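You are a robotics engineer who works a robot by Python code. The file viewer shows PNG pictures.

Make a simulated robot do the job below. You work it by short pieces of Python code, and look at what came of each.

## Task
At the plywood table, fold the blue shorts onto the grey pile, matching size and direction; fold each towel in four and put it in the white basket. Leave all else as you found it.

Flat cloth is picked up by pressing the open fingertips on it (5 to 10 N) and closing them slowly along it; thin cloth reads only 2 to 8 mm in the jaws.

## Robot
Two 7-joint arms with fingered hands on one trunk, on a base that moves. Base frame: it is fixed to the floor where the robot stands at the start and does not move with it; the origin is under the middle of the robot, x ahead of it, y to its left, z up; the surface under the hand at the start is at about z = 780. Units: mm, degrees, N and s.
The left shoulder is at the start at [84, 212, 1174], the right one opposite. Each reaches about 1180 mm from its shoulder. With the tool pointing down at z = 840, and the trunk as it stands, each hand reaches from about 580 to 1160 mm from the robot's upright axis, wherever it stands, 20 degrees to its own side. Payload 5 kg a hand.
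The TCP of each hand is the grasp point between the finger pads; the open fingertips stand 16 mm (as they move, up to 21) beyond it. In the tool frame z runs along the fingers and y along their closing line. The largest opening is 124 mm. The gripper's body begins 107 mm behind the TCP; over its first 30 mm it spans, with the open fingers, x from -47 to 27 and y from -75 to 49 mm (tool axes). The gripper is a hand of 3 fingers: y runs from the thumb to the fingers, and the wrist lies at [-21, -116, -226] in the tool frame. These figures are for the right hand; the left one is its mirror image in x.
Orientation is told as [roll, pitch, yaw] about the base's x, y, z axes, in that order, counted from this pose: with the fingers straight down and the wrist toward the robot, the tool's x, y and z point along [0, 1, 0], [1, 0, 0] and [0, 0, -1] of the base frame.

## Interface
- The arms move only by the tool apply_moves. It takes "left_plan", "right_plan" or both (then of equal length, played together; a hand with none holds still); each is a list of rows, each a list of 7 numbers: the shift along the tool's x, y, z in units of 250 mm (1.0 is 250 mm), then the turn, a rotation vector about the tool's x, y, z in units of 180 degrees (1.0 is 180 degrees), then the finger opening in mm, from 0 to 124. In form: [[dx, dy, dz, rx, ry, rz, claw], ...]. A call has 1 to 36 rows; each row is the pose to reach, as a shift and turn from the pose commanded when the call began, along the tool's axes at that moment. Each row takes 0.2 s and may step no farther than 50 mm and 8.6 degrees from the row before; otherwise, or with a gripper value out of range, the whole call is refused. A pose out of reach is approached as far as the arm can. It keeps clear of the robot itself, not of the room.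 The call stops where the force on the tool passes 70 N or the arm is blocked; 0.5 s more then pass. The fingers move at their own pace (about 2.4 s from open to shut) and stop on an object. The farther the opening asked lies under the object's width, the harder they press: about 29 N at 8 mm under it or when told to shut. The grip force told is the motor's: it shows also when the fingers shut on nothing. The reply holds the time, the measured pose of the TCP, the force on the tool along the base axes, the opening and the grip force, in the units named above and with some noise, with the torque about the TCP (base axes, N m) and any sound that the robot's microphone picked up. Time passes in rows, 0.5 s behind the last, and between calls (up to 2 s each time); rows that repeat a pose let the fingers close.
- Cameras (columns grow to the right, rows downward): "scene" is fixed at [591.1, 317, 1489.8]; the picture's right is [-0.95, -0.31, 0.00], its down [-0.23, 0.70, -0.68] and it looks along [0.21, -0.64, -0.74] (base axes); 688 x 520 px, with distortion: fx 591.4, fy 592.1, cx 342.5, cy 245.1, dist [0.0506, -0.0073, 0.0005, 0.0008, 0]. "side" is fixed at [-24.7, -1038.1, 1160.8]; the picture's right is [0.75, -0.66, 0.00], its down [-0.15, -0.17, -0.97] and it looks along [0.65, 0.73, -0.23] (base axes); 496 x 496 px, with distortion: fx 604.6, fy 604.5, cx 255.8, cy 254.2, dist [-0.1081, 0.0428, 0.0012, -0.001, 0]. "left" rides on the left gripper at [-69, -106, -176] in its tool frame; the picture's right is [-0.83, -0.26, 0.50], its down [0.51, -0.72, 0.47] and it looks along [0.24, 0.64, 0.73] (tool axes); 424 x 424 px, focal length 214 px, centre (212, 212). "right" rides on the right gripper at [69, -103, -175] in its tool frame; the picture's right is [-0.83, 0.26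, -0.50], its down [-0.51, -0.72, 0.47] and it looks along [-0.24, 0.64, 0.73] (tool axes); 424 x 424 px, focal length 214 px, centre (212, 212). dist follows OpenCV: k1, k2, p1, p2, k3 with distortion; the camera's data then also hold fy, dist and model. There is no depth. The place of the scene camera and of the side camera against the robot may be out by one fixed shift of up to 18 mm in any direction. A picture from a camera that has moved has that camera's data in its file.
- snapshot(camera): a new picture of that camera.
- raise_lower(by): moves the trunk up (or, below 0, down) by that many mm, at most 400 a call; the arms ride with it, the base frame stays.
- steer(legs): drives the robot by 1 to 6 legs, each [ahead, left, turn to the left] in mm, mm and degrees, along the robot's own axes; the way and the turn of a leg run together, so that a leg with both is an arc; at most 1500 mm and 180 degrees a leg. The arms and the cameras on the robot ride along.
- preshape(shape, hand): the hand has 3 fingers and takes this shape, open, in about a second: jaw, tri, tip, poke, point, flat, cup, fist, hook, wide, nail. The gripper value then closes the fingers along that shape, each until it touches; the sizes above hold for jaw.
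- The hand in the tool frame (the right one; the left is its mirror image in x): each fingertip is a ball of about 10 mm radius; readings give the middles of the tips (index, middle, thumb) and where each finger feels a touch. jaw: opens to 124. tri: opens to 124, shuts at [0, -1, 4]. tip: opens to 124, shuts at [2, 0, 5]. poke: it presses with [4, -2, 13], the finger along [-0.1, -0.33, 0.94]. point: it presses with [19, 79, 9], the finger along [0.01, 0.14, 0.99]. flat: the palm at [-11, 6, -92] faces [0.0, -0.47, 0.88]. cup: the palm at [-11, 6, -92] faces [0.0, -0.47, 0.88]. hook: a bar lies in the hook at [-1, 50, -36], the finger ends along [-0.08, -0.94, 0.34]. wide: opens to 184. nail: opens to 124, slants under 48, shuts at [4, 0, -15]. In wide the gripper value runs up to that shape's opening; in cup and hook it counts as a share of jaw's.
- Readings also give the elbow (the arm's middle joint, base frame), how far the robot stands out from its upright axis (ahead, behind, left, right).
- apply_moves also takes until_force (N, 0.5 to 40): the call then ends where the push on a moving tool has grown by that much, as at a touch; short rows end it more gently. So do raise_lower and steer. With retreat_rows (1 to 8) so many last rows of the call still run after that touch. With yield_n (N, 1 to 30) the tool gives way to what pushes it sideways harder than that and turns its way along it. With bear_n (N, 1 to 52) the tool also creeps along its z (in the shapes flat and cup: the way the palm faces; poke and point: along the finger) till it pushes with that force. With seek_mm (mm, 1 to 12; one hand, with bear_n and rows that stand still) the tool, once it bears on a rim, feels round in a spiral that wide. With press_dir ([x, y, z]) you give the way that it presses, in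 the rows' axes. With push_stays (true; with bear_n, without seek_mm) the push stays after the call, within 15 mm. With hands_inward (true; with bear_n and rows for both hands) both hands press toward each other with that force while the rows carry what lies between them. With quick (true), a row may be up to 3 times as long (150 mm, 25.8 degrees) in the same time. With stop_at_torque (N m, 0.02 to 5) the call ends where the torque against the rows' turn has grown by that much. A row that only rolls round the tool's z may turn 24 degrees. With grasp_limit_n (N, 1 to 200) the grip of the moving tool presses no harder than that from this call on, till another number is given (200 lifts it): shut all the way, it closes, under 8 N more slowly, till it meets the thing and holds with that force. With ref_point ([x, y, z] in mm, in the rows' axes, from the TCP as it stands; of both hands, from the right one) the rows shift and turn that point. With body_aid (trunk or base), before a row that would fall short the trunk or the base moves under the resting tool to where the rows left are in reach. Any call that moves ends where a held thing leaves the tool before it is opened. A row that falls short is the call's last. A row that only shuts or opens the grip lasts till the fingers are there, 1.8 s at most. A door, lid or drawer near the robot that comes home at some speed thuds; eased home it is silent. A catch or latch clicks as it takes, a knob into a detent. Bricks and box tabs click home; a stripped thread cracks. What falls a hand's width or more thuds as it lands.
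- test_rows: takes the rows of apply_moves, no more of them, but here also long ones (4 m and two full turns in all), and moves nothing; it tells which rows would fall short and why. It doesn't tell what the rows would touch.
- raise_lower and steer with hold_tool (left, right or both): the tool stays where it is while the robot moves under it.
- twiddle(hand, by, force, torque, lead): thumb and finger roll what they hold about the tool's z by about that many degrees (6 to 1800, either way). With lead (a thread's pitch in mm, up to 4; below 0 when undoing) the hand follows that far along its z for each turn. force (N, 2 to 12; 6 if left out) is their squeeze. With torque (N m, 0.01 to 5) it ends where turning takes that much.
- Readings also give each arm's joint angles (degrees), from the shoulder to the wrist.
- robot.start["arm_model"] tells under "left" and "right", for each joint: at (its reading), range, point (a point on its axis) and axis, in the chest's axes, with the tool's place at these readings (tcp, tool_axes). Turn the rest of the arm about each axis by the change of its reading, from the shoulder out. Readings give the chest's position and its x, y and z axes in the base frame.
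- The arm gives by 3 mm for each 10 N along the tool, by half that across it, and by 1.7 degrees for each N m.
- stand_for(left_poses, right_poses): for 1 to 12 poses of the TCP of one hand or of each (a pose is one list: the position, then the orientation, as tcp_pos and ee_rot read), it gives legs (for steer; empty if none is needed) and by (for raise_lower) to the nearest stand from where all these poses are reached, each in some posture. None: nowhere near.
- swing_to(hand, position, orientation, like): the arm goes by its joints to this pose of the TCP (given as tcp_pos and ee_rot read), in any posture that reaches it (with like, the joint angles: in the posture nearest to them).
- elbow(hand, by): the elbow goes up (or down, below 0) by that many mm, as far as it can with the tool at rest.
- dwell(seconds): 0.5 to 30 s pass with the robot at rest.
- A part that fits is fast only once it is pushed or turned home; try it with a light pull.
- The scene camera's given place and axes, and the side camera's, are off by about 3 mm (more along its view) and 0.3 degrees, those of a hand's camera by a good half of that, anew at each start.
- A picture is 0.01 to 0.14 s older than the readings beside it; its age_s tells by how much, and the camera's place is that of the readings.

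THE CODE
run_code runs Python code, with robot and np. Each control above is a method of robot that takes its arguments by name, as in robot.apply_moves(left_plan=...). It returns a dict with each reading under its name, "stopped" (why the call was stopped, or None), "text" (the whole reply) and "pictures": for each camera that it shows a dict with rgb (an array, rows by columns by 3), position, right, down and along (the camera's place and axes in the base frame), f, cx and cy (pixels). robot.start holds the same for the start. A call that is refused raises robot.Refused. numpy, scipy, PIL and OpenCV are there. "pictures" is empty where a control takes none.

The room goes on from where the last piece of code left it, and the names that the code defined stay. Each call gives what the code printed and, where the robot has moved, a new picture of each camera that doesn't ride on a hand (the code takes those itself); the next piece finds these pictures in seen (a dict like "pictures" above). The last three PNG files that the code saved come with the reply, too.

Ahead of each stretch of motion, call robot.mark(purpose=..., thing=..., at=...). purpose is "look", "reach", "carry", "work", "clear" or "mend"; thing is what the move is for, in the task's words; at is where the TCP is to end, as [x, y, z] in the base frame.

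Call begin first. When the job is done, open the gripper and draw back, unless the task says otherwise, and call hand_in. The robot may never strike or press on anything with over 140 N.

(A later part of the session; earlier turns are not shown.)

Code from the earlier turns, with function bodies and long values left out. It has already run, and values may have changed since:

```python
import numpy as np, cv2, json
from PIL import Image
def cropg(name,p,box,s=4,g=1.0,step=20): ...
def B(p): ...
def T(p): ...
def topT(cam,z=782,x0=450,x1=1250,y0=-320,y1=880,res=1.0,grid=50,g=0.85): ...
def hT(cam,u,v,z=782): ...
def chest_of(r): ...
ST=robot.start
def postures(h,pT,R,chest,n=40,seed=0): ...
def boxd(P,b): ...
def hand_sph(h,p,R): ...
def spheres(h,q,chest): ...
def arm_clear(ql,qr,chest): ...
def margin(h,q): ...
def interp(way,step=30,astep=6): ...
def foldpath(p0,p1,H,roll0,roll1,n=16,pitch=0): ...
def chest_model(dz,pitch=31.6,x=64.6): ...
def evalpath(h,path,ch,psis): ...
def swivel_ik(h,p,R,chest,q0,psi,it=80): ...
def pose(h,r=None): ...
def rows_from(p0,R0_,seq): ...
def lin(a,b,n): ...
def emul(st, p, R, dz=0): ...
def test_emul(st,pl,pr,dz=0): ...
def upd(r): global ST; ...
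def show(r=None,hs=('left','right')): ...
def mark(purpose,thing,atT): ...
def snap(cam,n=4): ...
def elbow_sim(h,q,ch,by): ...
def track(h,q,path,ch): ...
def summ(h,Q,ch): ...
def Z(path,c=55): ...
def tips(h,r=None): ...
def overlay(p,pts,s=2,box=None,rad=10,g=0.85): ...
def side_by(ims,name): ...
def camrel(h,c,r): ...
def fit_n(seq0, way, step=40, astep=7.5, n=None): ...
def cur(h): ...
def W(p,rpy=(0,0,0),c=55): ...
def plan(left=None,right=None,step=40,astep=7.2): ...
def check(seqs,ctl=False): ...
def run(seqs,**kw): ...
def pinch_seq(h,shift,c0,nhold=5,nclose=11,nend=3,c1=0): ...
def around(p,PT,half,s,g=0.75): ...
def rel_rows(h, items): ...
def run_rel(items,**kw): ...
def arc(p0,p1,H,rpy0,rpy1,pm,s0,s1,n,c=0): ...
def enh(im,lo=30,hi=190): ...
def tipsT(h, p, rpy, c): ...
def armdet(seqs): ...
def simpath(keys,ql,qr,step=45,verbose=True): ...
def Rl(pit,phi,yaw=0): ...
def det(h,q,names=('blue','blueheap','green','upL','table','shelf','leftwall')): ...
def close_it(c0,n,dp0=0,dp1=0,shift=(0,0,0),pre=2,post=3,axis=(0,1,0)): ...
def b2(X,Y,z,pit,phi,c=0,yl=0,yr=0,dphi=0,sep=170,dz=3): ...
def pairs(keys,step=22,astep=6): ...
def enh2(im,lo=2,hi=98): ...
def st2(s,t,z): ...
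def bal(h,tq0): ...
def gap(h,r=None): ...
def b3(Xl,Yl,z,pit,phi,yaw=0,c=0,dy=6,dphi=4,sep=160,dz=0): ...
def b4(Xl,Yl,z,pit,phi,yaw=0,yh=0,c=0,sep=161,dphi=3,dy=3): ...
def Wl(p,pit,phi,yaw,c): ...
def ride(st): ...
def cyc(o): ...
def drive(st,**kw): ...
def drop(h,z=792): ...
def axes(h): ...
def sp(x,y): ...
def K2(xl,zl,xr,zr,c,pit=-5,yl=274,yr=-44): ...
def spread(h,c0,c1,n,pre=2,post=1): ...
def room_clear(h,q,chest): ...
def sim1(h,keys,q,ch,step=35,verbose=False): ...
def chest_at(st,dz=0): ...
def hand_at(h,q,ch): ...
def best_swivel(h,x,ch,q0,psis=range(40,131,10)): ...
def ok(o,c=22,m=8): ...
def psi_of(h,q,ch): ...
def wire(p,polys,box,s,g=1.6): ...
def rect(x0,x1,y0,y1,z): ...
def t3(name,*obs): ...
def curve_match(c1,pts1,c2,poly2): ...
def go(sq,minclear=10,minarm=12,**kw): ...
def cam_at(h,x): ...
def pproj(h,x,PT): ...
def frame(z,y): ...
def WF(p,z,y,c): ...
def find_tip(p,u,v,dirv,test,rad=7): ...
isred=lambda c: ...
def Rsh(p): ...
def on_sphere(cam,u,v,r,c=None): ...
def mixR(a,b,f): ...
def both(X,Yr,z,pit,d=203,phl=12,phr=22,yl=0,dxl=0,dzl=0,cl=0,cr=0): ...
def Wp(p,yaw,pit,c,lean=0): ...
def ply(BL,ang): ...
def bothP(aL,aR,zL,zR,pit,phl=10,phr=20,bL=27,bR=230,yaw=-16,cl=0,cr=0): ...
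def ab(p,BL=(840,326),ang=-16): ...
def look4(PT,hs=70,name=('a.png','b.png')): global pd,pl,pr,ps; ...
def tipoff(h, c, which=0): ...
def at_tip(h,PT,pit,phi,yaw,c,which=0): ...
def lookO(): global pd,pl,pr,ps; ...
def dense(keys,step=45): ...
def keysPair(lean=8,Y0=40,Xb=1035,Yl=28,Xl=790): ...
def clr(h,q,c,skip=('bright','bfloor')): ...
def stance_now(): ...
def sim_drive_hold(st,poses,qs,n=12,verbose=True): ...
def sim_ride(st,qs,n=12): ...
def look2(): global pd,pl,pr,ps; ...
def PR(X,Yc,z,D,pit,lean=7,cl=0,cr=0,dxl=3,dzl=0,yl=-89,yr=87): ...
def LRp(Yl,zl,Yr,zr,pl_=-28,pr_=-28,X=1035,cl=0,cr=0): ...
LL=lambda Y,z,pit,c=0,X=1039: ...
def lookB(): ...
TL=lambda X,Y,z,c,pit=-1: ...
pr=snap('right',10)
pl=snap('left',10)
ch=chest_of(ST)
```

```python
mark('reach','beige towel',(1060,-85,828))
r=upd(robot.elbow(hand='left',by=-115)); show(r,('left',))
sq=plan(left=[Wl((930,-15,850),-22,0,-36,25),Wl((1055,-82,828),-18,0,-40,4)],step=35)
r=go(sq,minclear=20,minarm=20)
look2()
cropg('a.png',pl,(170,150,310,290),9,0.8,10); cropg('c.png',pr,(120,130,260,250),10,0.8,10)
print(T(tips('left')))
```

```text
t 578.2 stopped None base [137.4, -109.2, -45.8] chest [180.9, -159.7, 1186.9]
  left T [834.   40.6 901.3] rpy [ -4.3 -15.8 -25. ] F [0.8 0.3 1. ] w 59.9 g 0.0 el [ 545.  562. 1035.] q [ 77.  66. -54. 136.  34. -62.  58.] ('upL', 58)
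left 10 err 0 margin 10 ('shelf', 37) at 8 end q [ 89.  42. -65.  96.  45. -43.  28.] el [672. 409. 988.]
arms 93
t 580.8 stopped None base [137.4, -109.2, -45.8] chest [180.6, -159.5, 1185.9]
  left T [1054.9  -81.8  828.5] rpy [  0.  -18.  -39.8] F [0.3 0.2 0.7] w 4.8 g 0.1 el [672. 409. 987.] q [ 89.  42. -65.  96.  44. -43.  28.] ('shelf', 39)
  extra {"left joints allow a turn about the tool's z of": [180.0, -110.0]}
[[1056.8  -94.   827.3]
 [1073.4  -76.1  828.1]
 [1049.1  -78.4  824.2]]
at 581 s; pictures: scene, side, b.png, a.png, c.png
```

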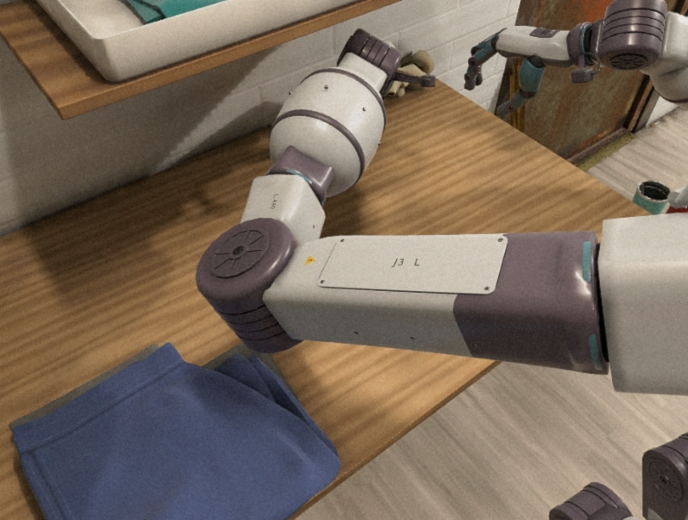

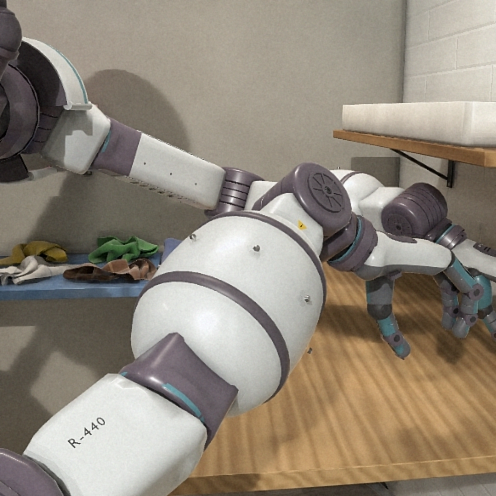

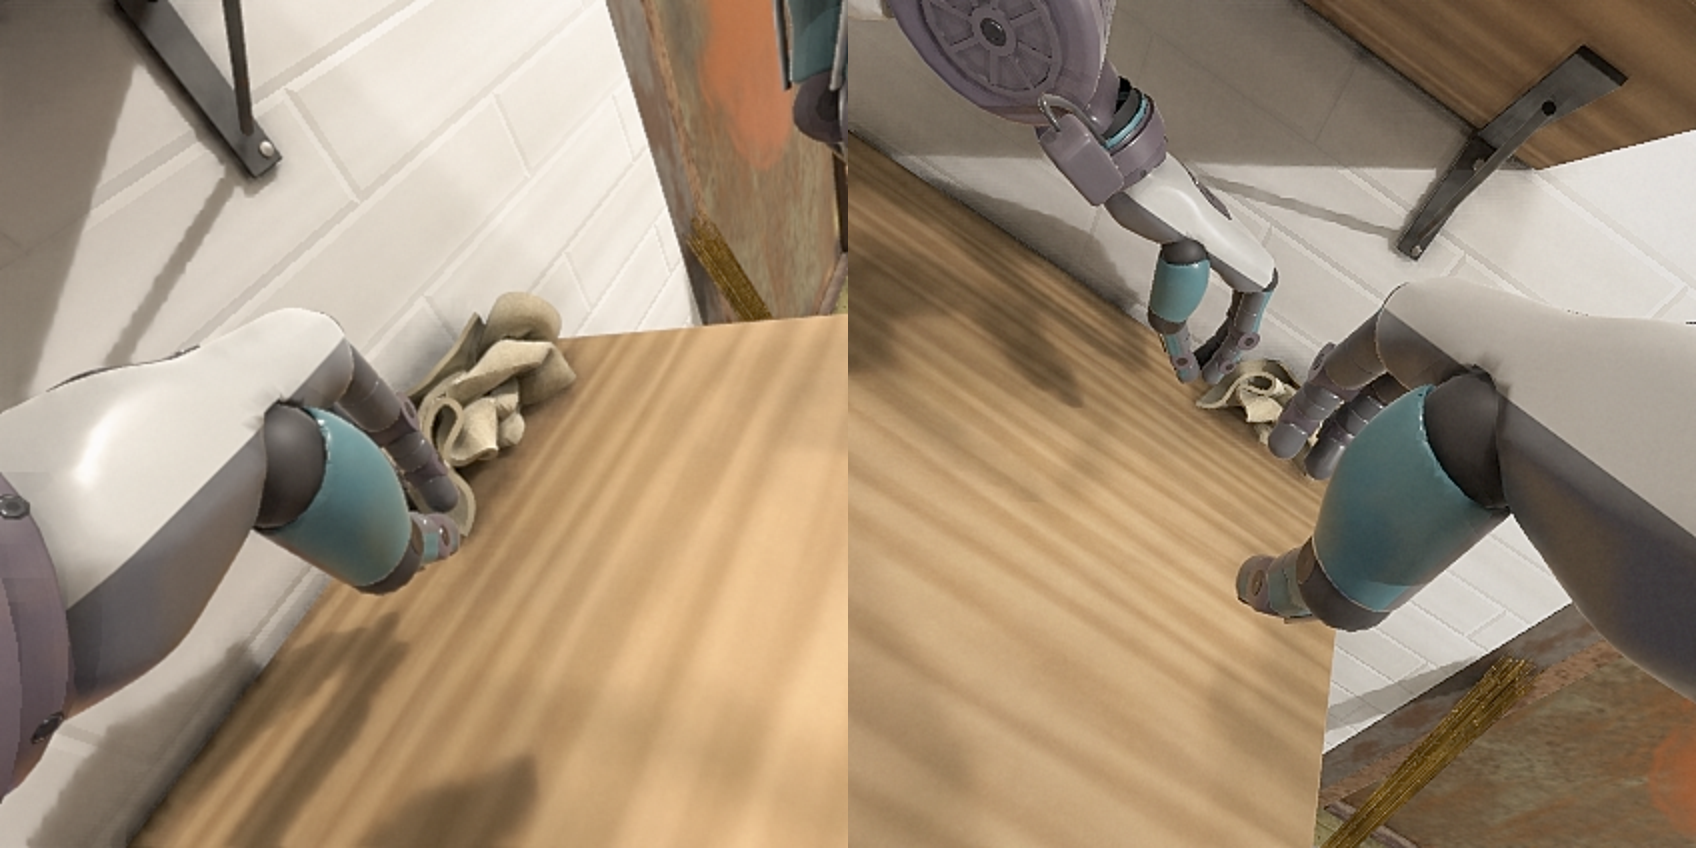

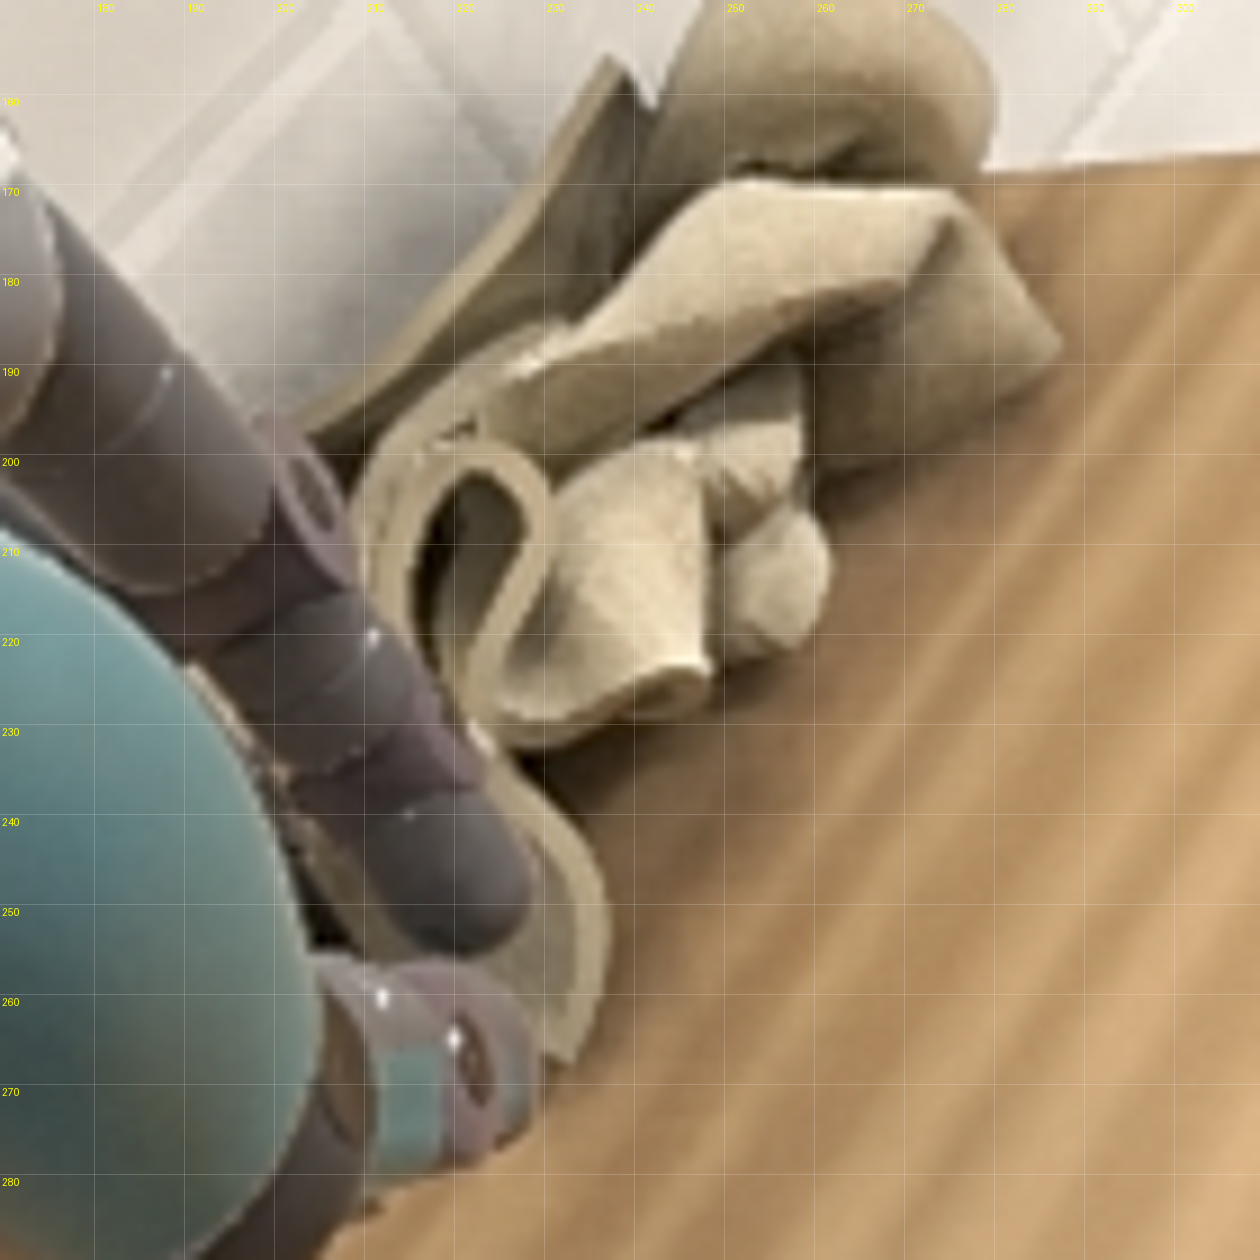

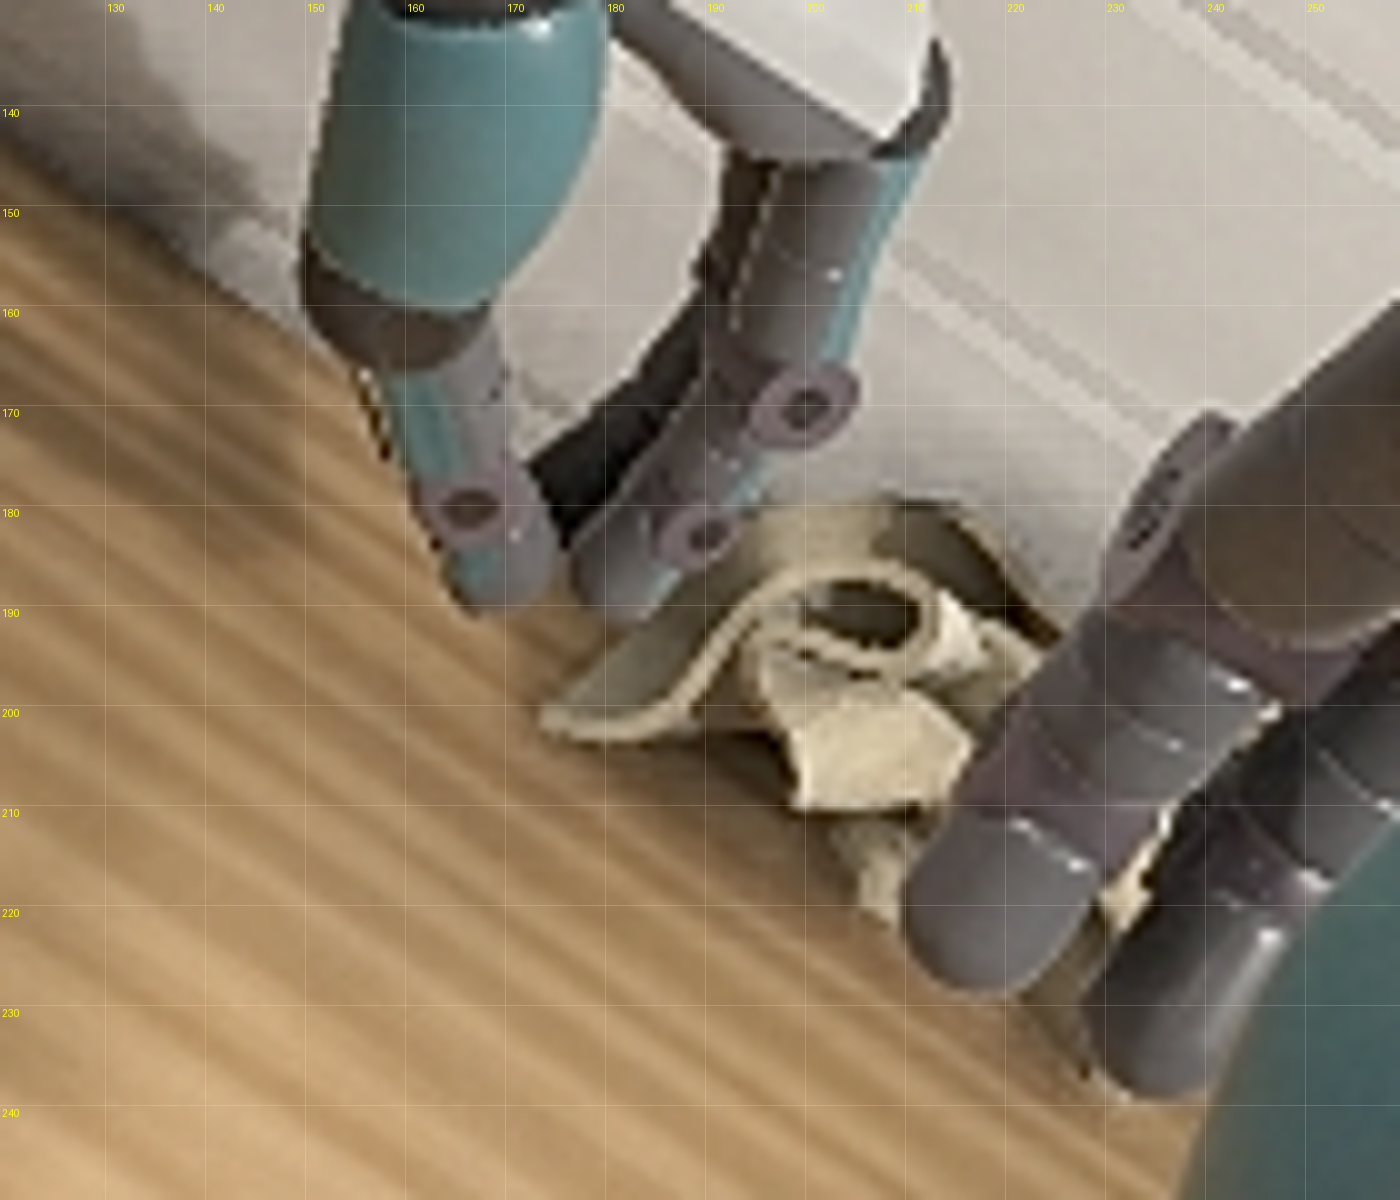

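```python
A_=hT(pl,233,267.5,782); print(A_); t3('A',(pl,233,267.5),(pr,173.5,201))
P=A_+[17,-9,0]
mark('reach','beige towel',(P[0],P[1],797))
sq=plan(left=[Wl((P[0]-5,P[1]+6,820),-14,0,-42,4),Wl((P[0],P[1],802),-12,0,-42,4)],step=12)
r=go(sq,minclear=15,minarm=20)
mark('work','beige towel',(P[0]-100,P[1]+85,797))
dn=(pose('left')[1].T@np.array([0,0,-1.])).tolist()
it=[([0,0,0],[0,0,0],4)]*4+[(np.array([-100,85,0])*f,[0,0,0],4) for f in np.linspace(0,1,13)[1:]]
r=run_rel({'left':it},bear_n=5,press_dir=dn)
look2()
cropg('a.png',pl,(170,120,340,290),7,0.8,10); cropg('c.png',pr,(90,130,260,270),8,0.8,10)
```

```text
[1069.1  -92.6  782. ]
A [1067.  -94.  788.] [[np.float64(-1.2), np.float64(-3.4)], [np.float64(-1.9), np.float64(0.8)]]
left 6 err 0 margin 50 ('shelf', 33) at 2 end q [ 93.  37. -68.  86.  54. -45.  19.] el [700. 364. 997.]
arms 75
t 582.4 stopped None base [137.4, -109.2, -45.8] chest [180.8, -160.4, 1185.8]
  left T [1087.  -101.5  801.3] rpy [  0.4 -12.  -42.5] F [0.4 0.1 0.7] w 2.6 g 0.1 el [700. 363. 994.] q [ 93.  37. -68.  86.  54. -45.  18.] ('shelf', 41)
  extra {"left joints allow a turn about the tool's z of": [160.0, -120.0]}
t 586.1 stopped None base [137.4, -109.2, -45.8] chest [180.4, -159.8, 1185.7]
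  left T [986.9 -16.9 796.6] rpy [  0.4 -12.3 -42.4] F [ 1.  -1.   7.2] w 3.0 g 0.1 el [629. 470. 992.] q [ 85.  51. -64. 105.  49. -45.  25.] ('shelf', 55)
  extra {'left_touch': [None, None, [-4.5, -18.8, 17.4]], "left joints allow a turn about the tool's z of": [190.0, -100.0]}
   tq [14.3 16.1 -1. ] tips [[-9.8, 10.1, 5.3], [16.4, 11.4, 5.3], [0.8, -13.1, 4.0]]
at 586 s; pictures: scene, side, b.png, a.png, c.png
```

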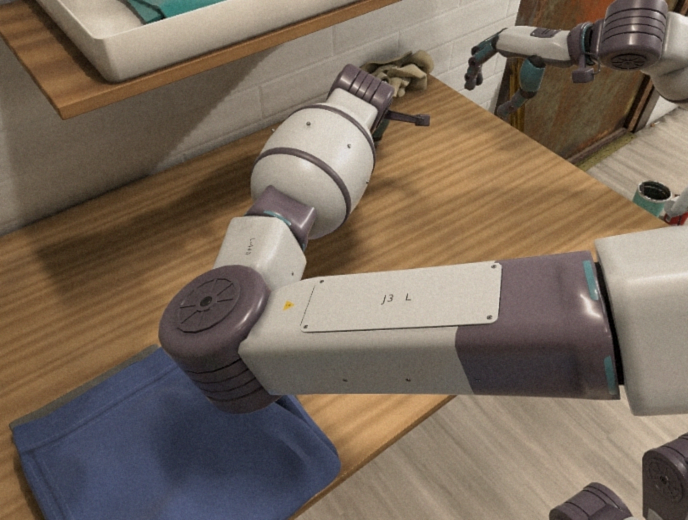

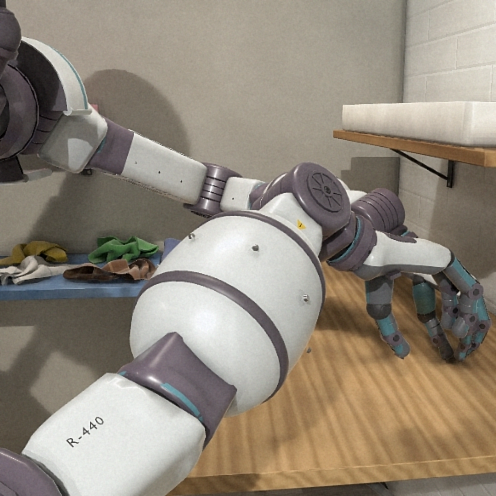

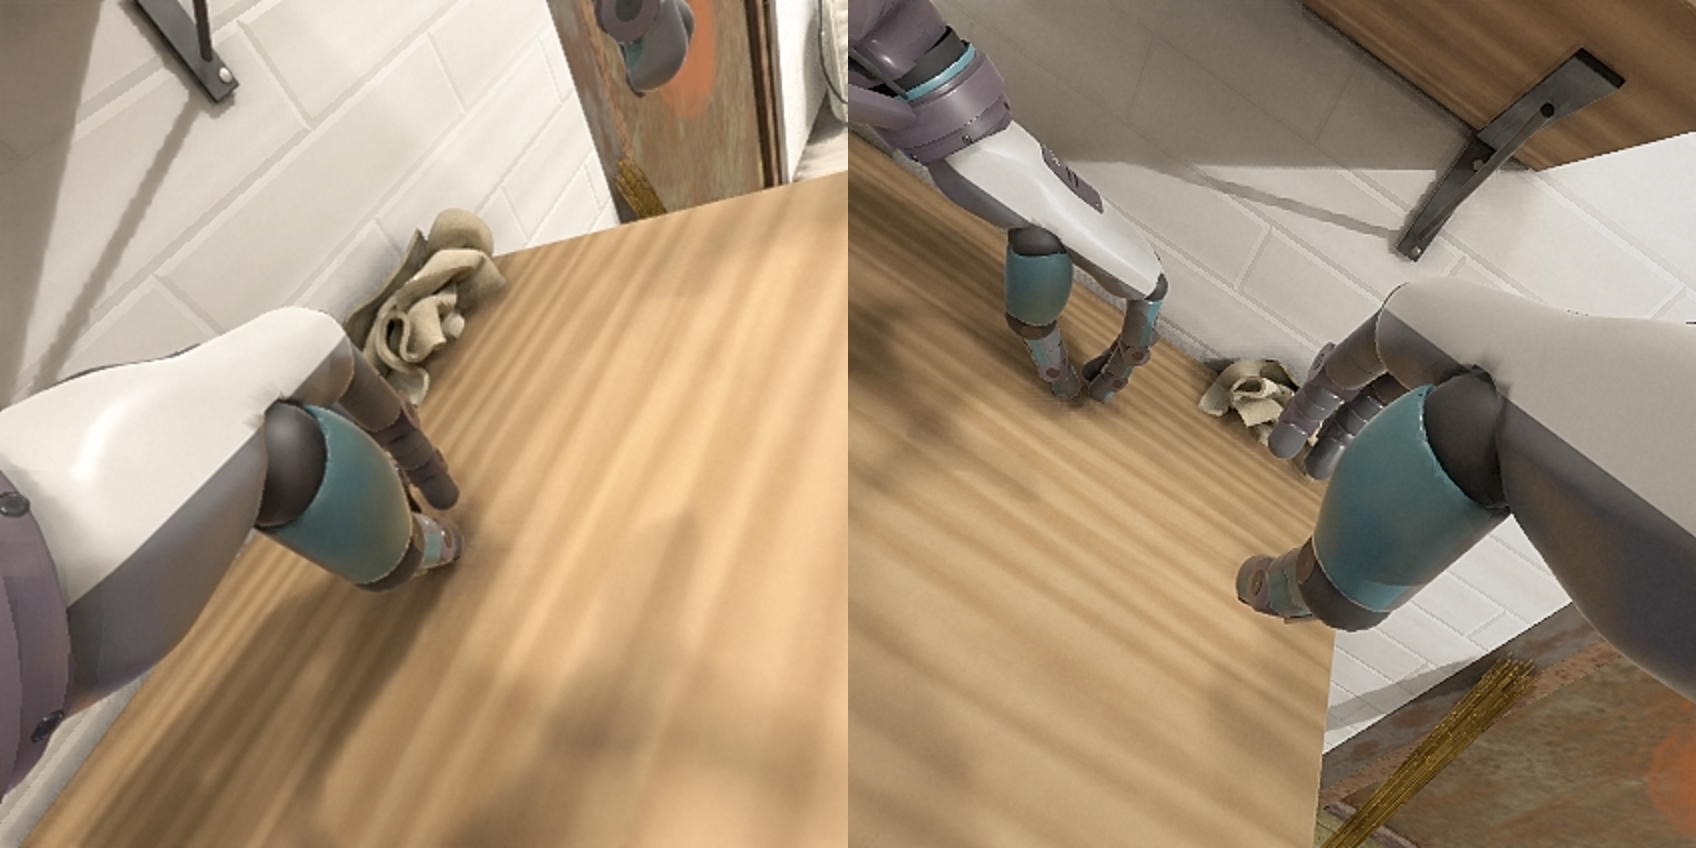

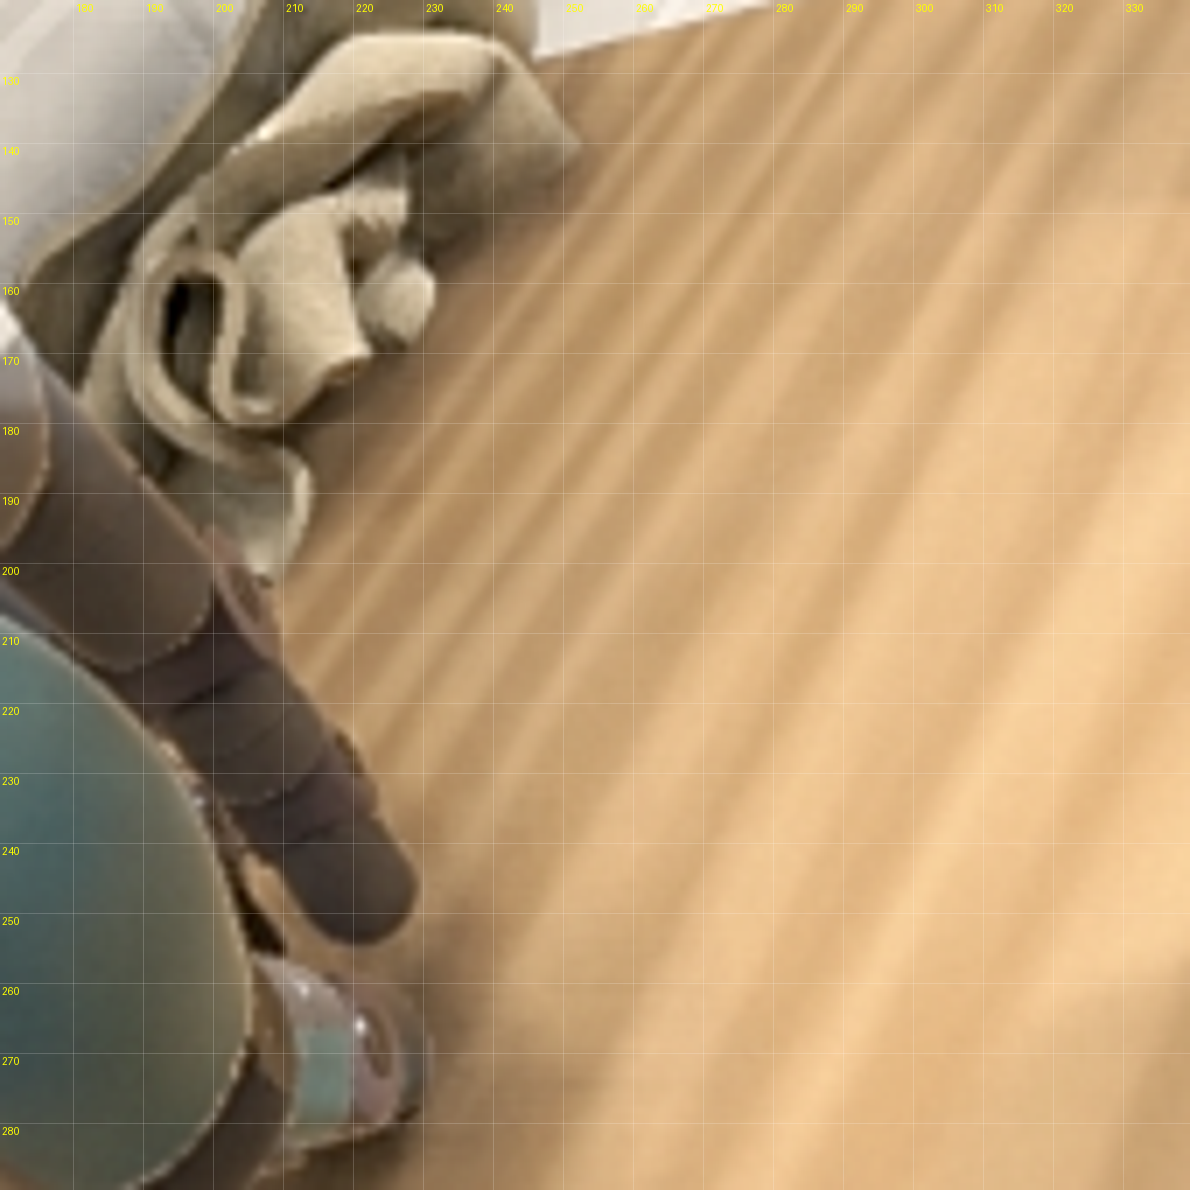

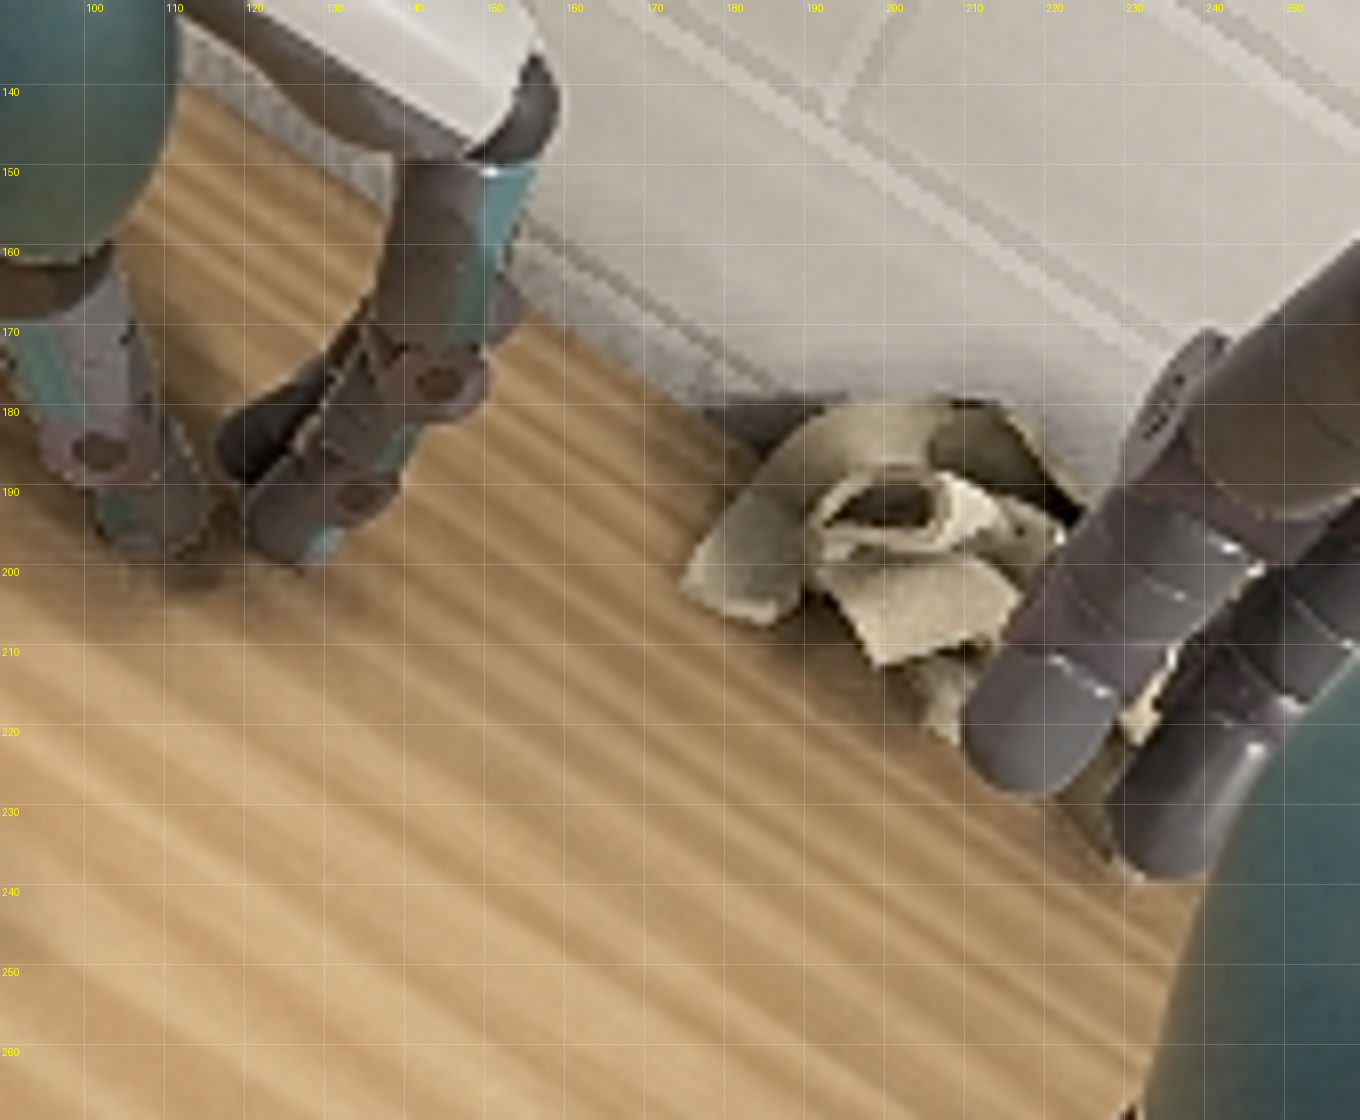

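```python
print('corner',hT(pl,207,202,784),hT(pr,174.5,202.5,784))
print('hem bend',hT(pl,213,188,784),hT(pr,185.5,207,784))
print('AD hem (right cam)',[hT(pr,u,v,784).round() for u,v in ((178,196),(183,189),(188,183))])
print('left tips',T(tips('left')),'seen by right cam at',[hT(pr,u,v,790).round() for u,v in ((108,194),(126,194.5),(122,183))])
im=Image.new('RGB',(1400,700)); im.paste(topT(pl,784,1000,1175,-220,-45,0.25,20),(0,0)); im.paste(topT(pr,784,1000,1175,-220,-45,0.25,20),(700,0)); im.save('a.png')
```

```text
corner [1067.3  -90.2  784. ] [1077.9  -98.7  784. ]
hem bend [1075.  -117.2  784. ] [1086.5 -122.   784. ]
AD hem (right cam) [array([1107.,  -95.,  784.]), array([1147.,  -92.,  784.]), array([1188.,  -90.,  784.])]
left tips [[ 988.4  -31.5  793.5]
 [1007.   -13.   794. ]
 [ 978.6   -8.2  789.9]] seen by right cam at [array([981., -12., 790.]), array([1006.,  -29.,  790.]), array([1027.,   -7.,  790.])]
at 586 s; pictures: a.png
```

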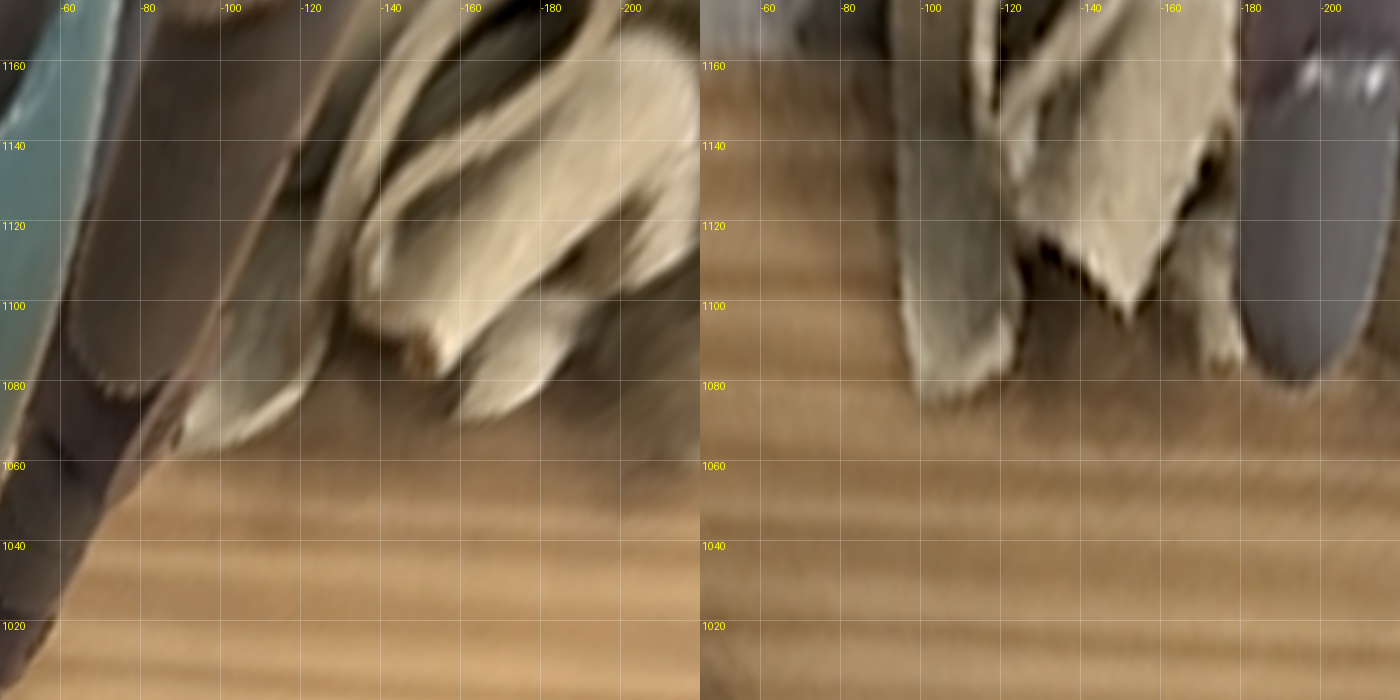

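```python
def at_tip2(h,PT,pit,phi,yaw,c,off):
    R=Rl(pit,phi,yaw); return (B(np.array(PT,float))-R@np.array(off,float),R,c)
off=(-9.8,10.1,5.3)
k1=at_tip2('left',(1050,-70,820),-8,4,-35,4,off); k2=at_tip2('left',(1088,-102,815),0,8,-32,4,off); k3=at_tip2('left',(1094,-106,798),2,8,-32,4,off)
sq=plan(left=[Wl((1000,-28,815),-12,0,-42,4),k1,k2,k3],step=20)
check(sq)
print([T(k3[0]+k3[1]@np.array(o)).round() for o in ((-9.8,10.1,5.3),(16.4,11.4,5.3),(0.8,-13.1,4.0))])
```

```text
left 10 err 0 margin 40 ('shelf', 0) at 7 end q [ 97.  30. -69.  81.  46. -66.  26.] el [ 727.  309. 1011.]
arms 36
[array([1094., -106.,  798.]), array([1109.,  -85.,  802.]), array([1080.,  -85.,  802.])]
at 586 s; pictures: none, as the robot has not moved
```

```python
for pit,phi,yaw in ((-6,15,-32),(-8,20,-35),(-10,25,-40)):
    k1=at_tip2('left',(1050,-70,810),-12,phi/2,yaw,4,off); k2=at_tip2('left',(1088,-102,808),pit,phi,yaw,4,off); k3=at_tip2('left',(1094,-106,798),pit,phi,yaw,4,off)
    sq=plan(left=[Wl((1000,-28,810),-12,0,-42,4),k1,k2,k3],step=20)
    check(sq)
    print([T(k3[0]+k3[1]@np.array(o)).round(1) for o in ((-9.8,10.1,5.3),(16.4,11.4,5.3),(0.8,-13.1,4.0))])
```

```text
left 9 err 0 margin 40 ('shelf', 21) at 7 end q [ 94.  31. -68.  88.  32. -65.  32.] el [714. 321. 990.]
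arms 11
[array([1094., -106.,  798.]), array([1107.9,  -84.8,  804.9]), array([1079.3,  -85.2,  799.6])]
left 9 err 0 margin 40 ('shelf', 30) at 6 end q [ 93.  32. -69.  90.  27. -64.  31.] el [712. 324. 987.]
arms 10
[array([1094., -106.,  798.]), array([1108.2,  -85.9,  807.1]), array([1080.1,  -84.6,  799.6])]
left 9 err 0 margin 40 ('shelf', 35) at 3 end q [ 93.  33. -70.  91.  22. -62.  29.] el [708. 331. 983.]
arms 20
[array([1094., -106.,  798.]), array([1108.8,  -87.4,  809.1]), array([1081.6,  -83.7,  799.5])]
at 586 s; pictures: none, as the robot has not moved
```

```python
pit,phi,yaw=-8,20,-35
k1=at_tip2('left',(1050,-70,810),-12,phi/2,yaw,4,off); k2=at_tip2('left',(1088,-102,808),pit,phi,yaw,4,off); k3=at_tip2('left',(1094,-106,797),pit,phi,yaw,4,off)
mark('mend','beige towel',T(k3[0]))
sq=plan(left=[Wl((1000,-28,810),-12,0,-42,4),k1,k2,k3],right=[Wl((850,-225,895),-20,3,8,55)],step=20)
r=go(sq,minclear=20,minarm=20)
dn=(pose('left')[1].T@np.array([0,0,-1.])).tolist()
it=[([0,0,0],[0,0,0],4)]*4+[(np.array([-35,30,0])*f,[0,0,0],4) for f in np.linspace(0,1,6)[1:]]
r=run_rel({'left':it},bear_n=5,press_dir=dn)
look2()
cropg('a.png',pl,(170,150,310,290),9,0.8,10); cropg('c.png',pr,(110,130,260,250),9,0.8,10)
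```

```text
left 9 err 0 margin 40 ('shelf', 30) at 6 end q [ 93.  32. -70.  90.  27. -64.  31.] el [712. 324. 986.]
right 9 err 0 margin 16 ('shelf', 96) at 0 end q [ 74.  47. -50. 128.  27. -67.  49.] el [ 402. -610.  935.]
arms 49
t 588.4 stopped None base [137.5, -109.2, -45.8] chest [180.9, -160.1, 1185.8]
  left T [1088.9  -93.3  800.6] rpy [ 20.   -7.7 -35.1] F [0.5 0.6 1.2] w 4.1 g 0.1 el [712. 323. 984.] q [ 93.  32. -69.  90.  27. -64.  31.] ('shelf', 43)
  right T [ 850.5 -225.7  894.9] rpy [  2.9 -20.    8. ] F [ 0.1 -0.5  0.6] w 54.0 g 0.0 el [ 402. -611.  936.] q [ 74.  47. -50. 128.  26. -67.  49.] ('shelf', 102)
  extra {"left joints allow a turn about the tool's z of": [180.0, -60.0], "right joints allow a turn about the tool's z of": [60.0, -230.0]}
t 590.7 stopped None base [137.4, -109.2, -45.8] chest [180.5, -159.8, 1185.8]
  left T [1054.3  -63.2  796.3] rpy [ 20.1  -8.1 -35.1] F [ 1.9 -0.1  6.1] w 1.9 g 0.1 el [692. 363. 976.] q [ 90.  36. -68.  97.  25. -66.  33.] ('shelf', 48)
  extra {'left_touch': [None, None, [-4.0, -16.4, 17.0]], "left joints allow a turn about the tool's z of": [200.0, -60.0]}
   tq [-5.7 16.8 -6. ] tips [[-9.3, 10.9, 5.7], [16.4, 11.4, 5.3], [-0.4, -11.0, 4.0]]
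at 591 s; pictures: scene, side, b.png, a.png, c.png
```

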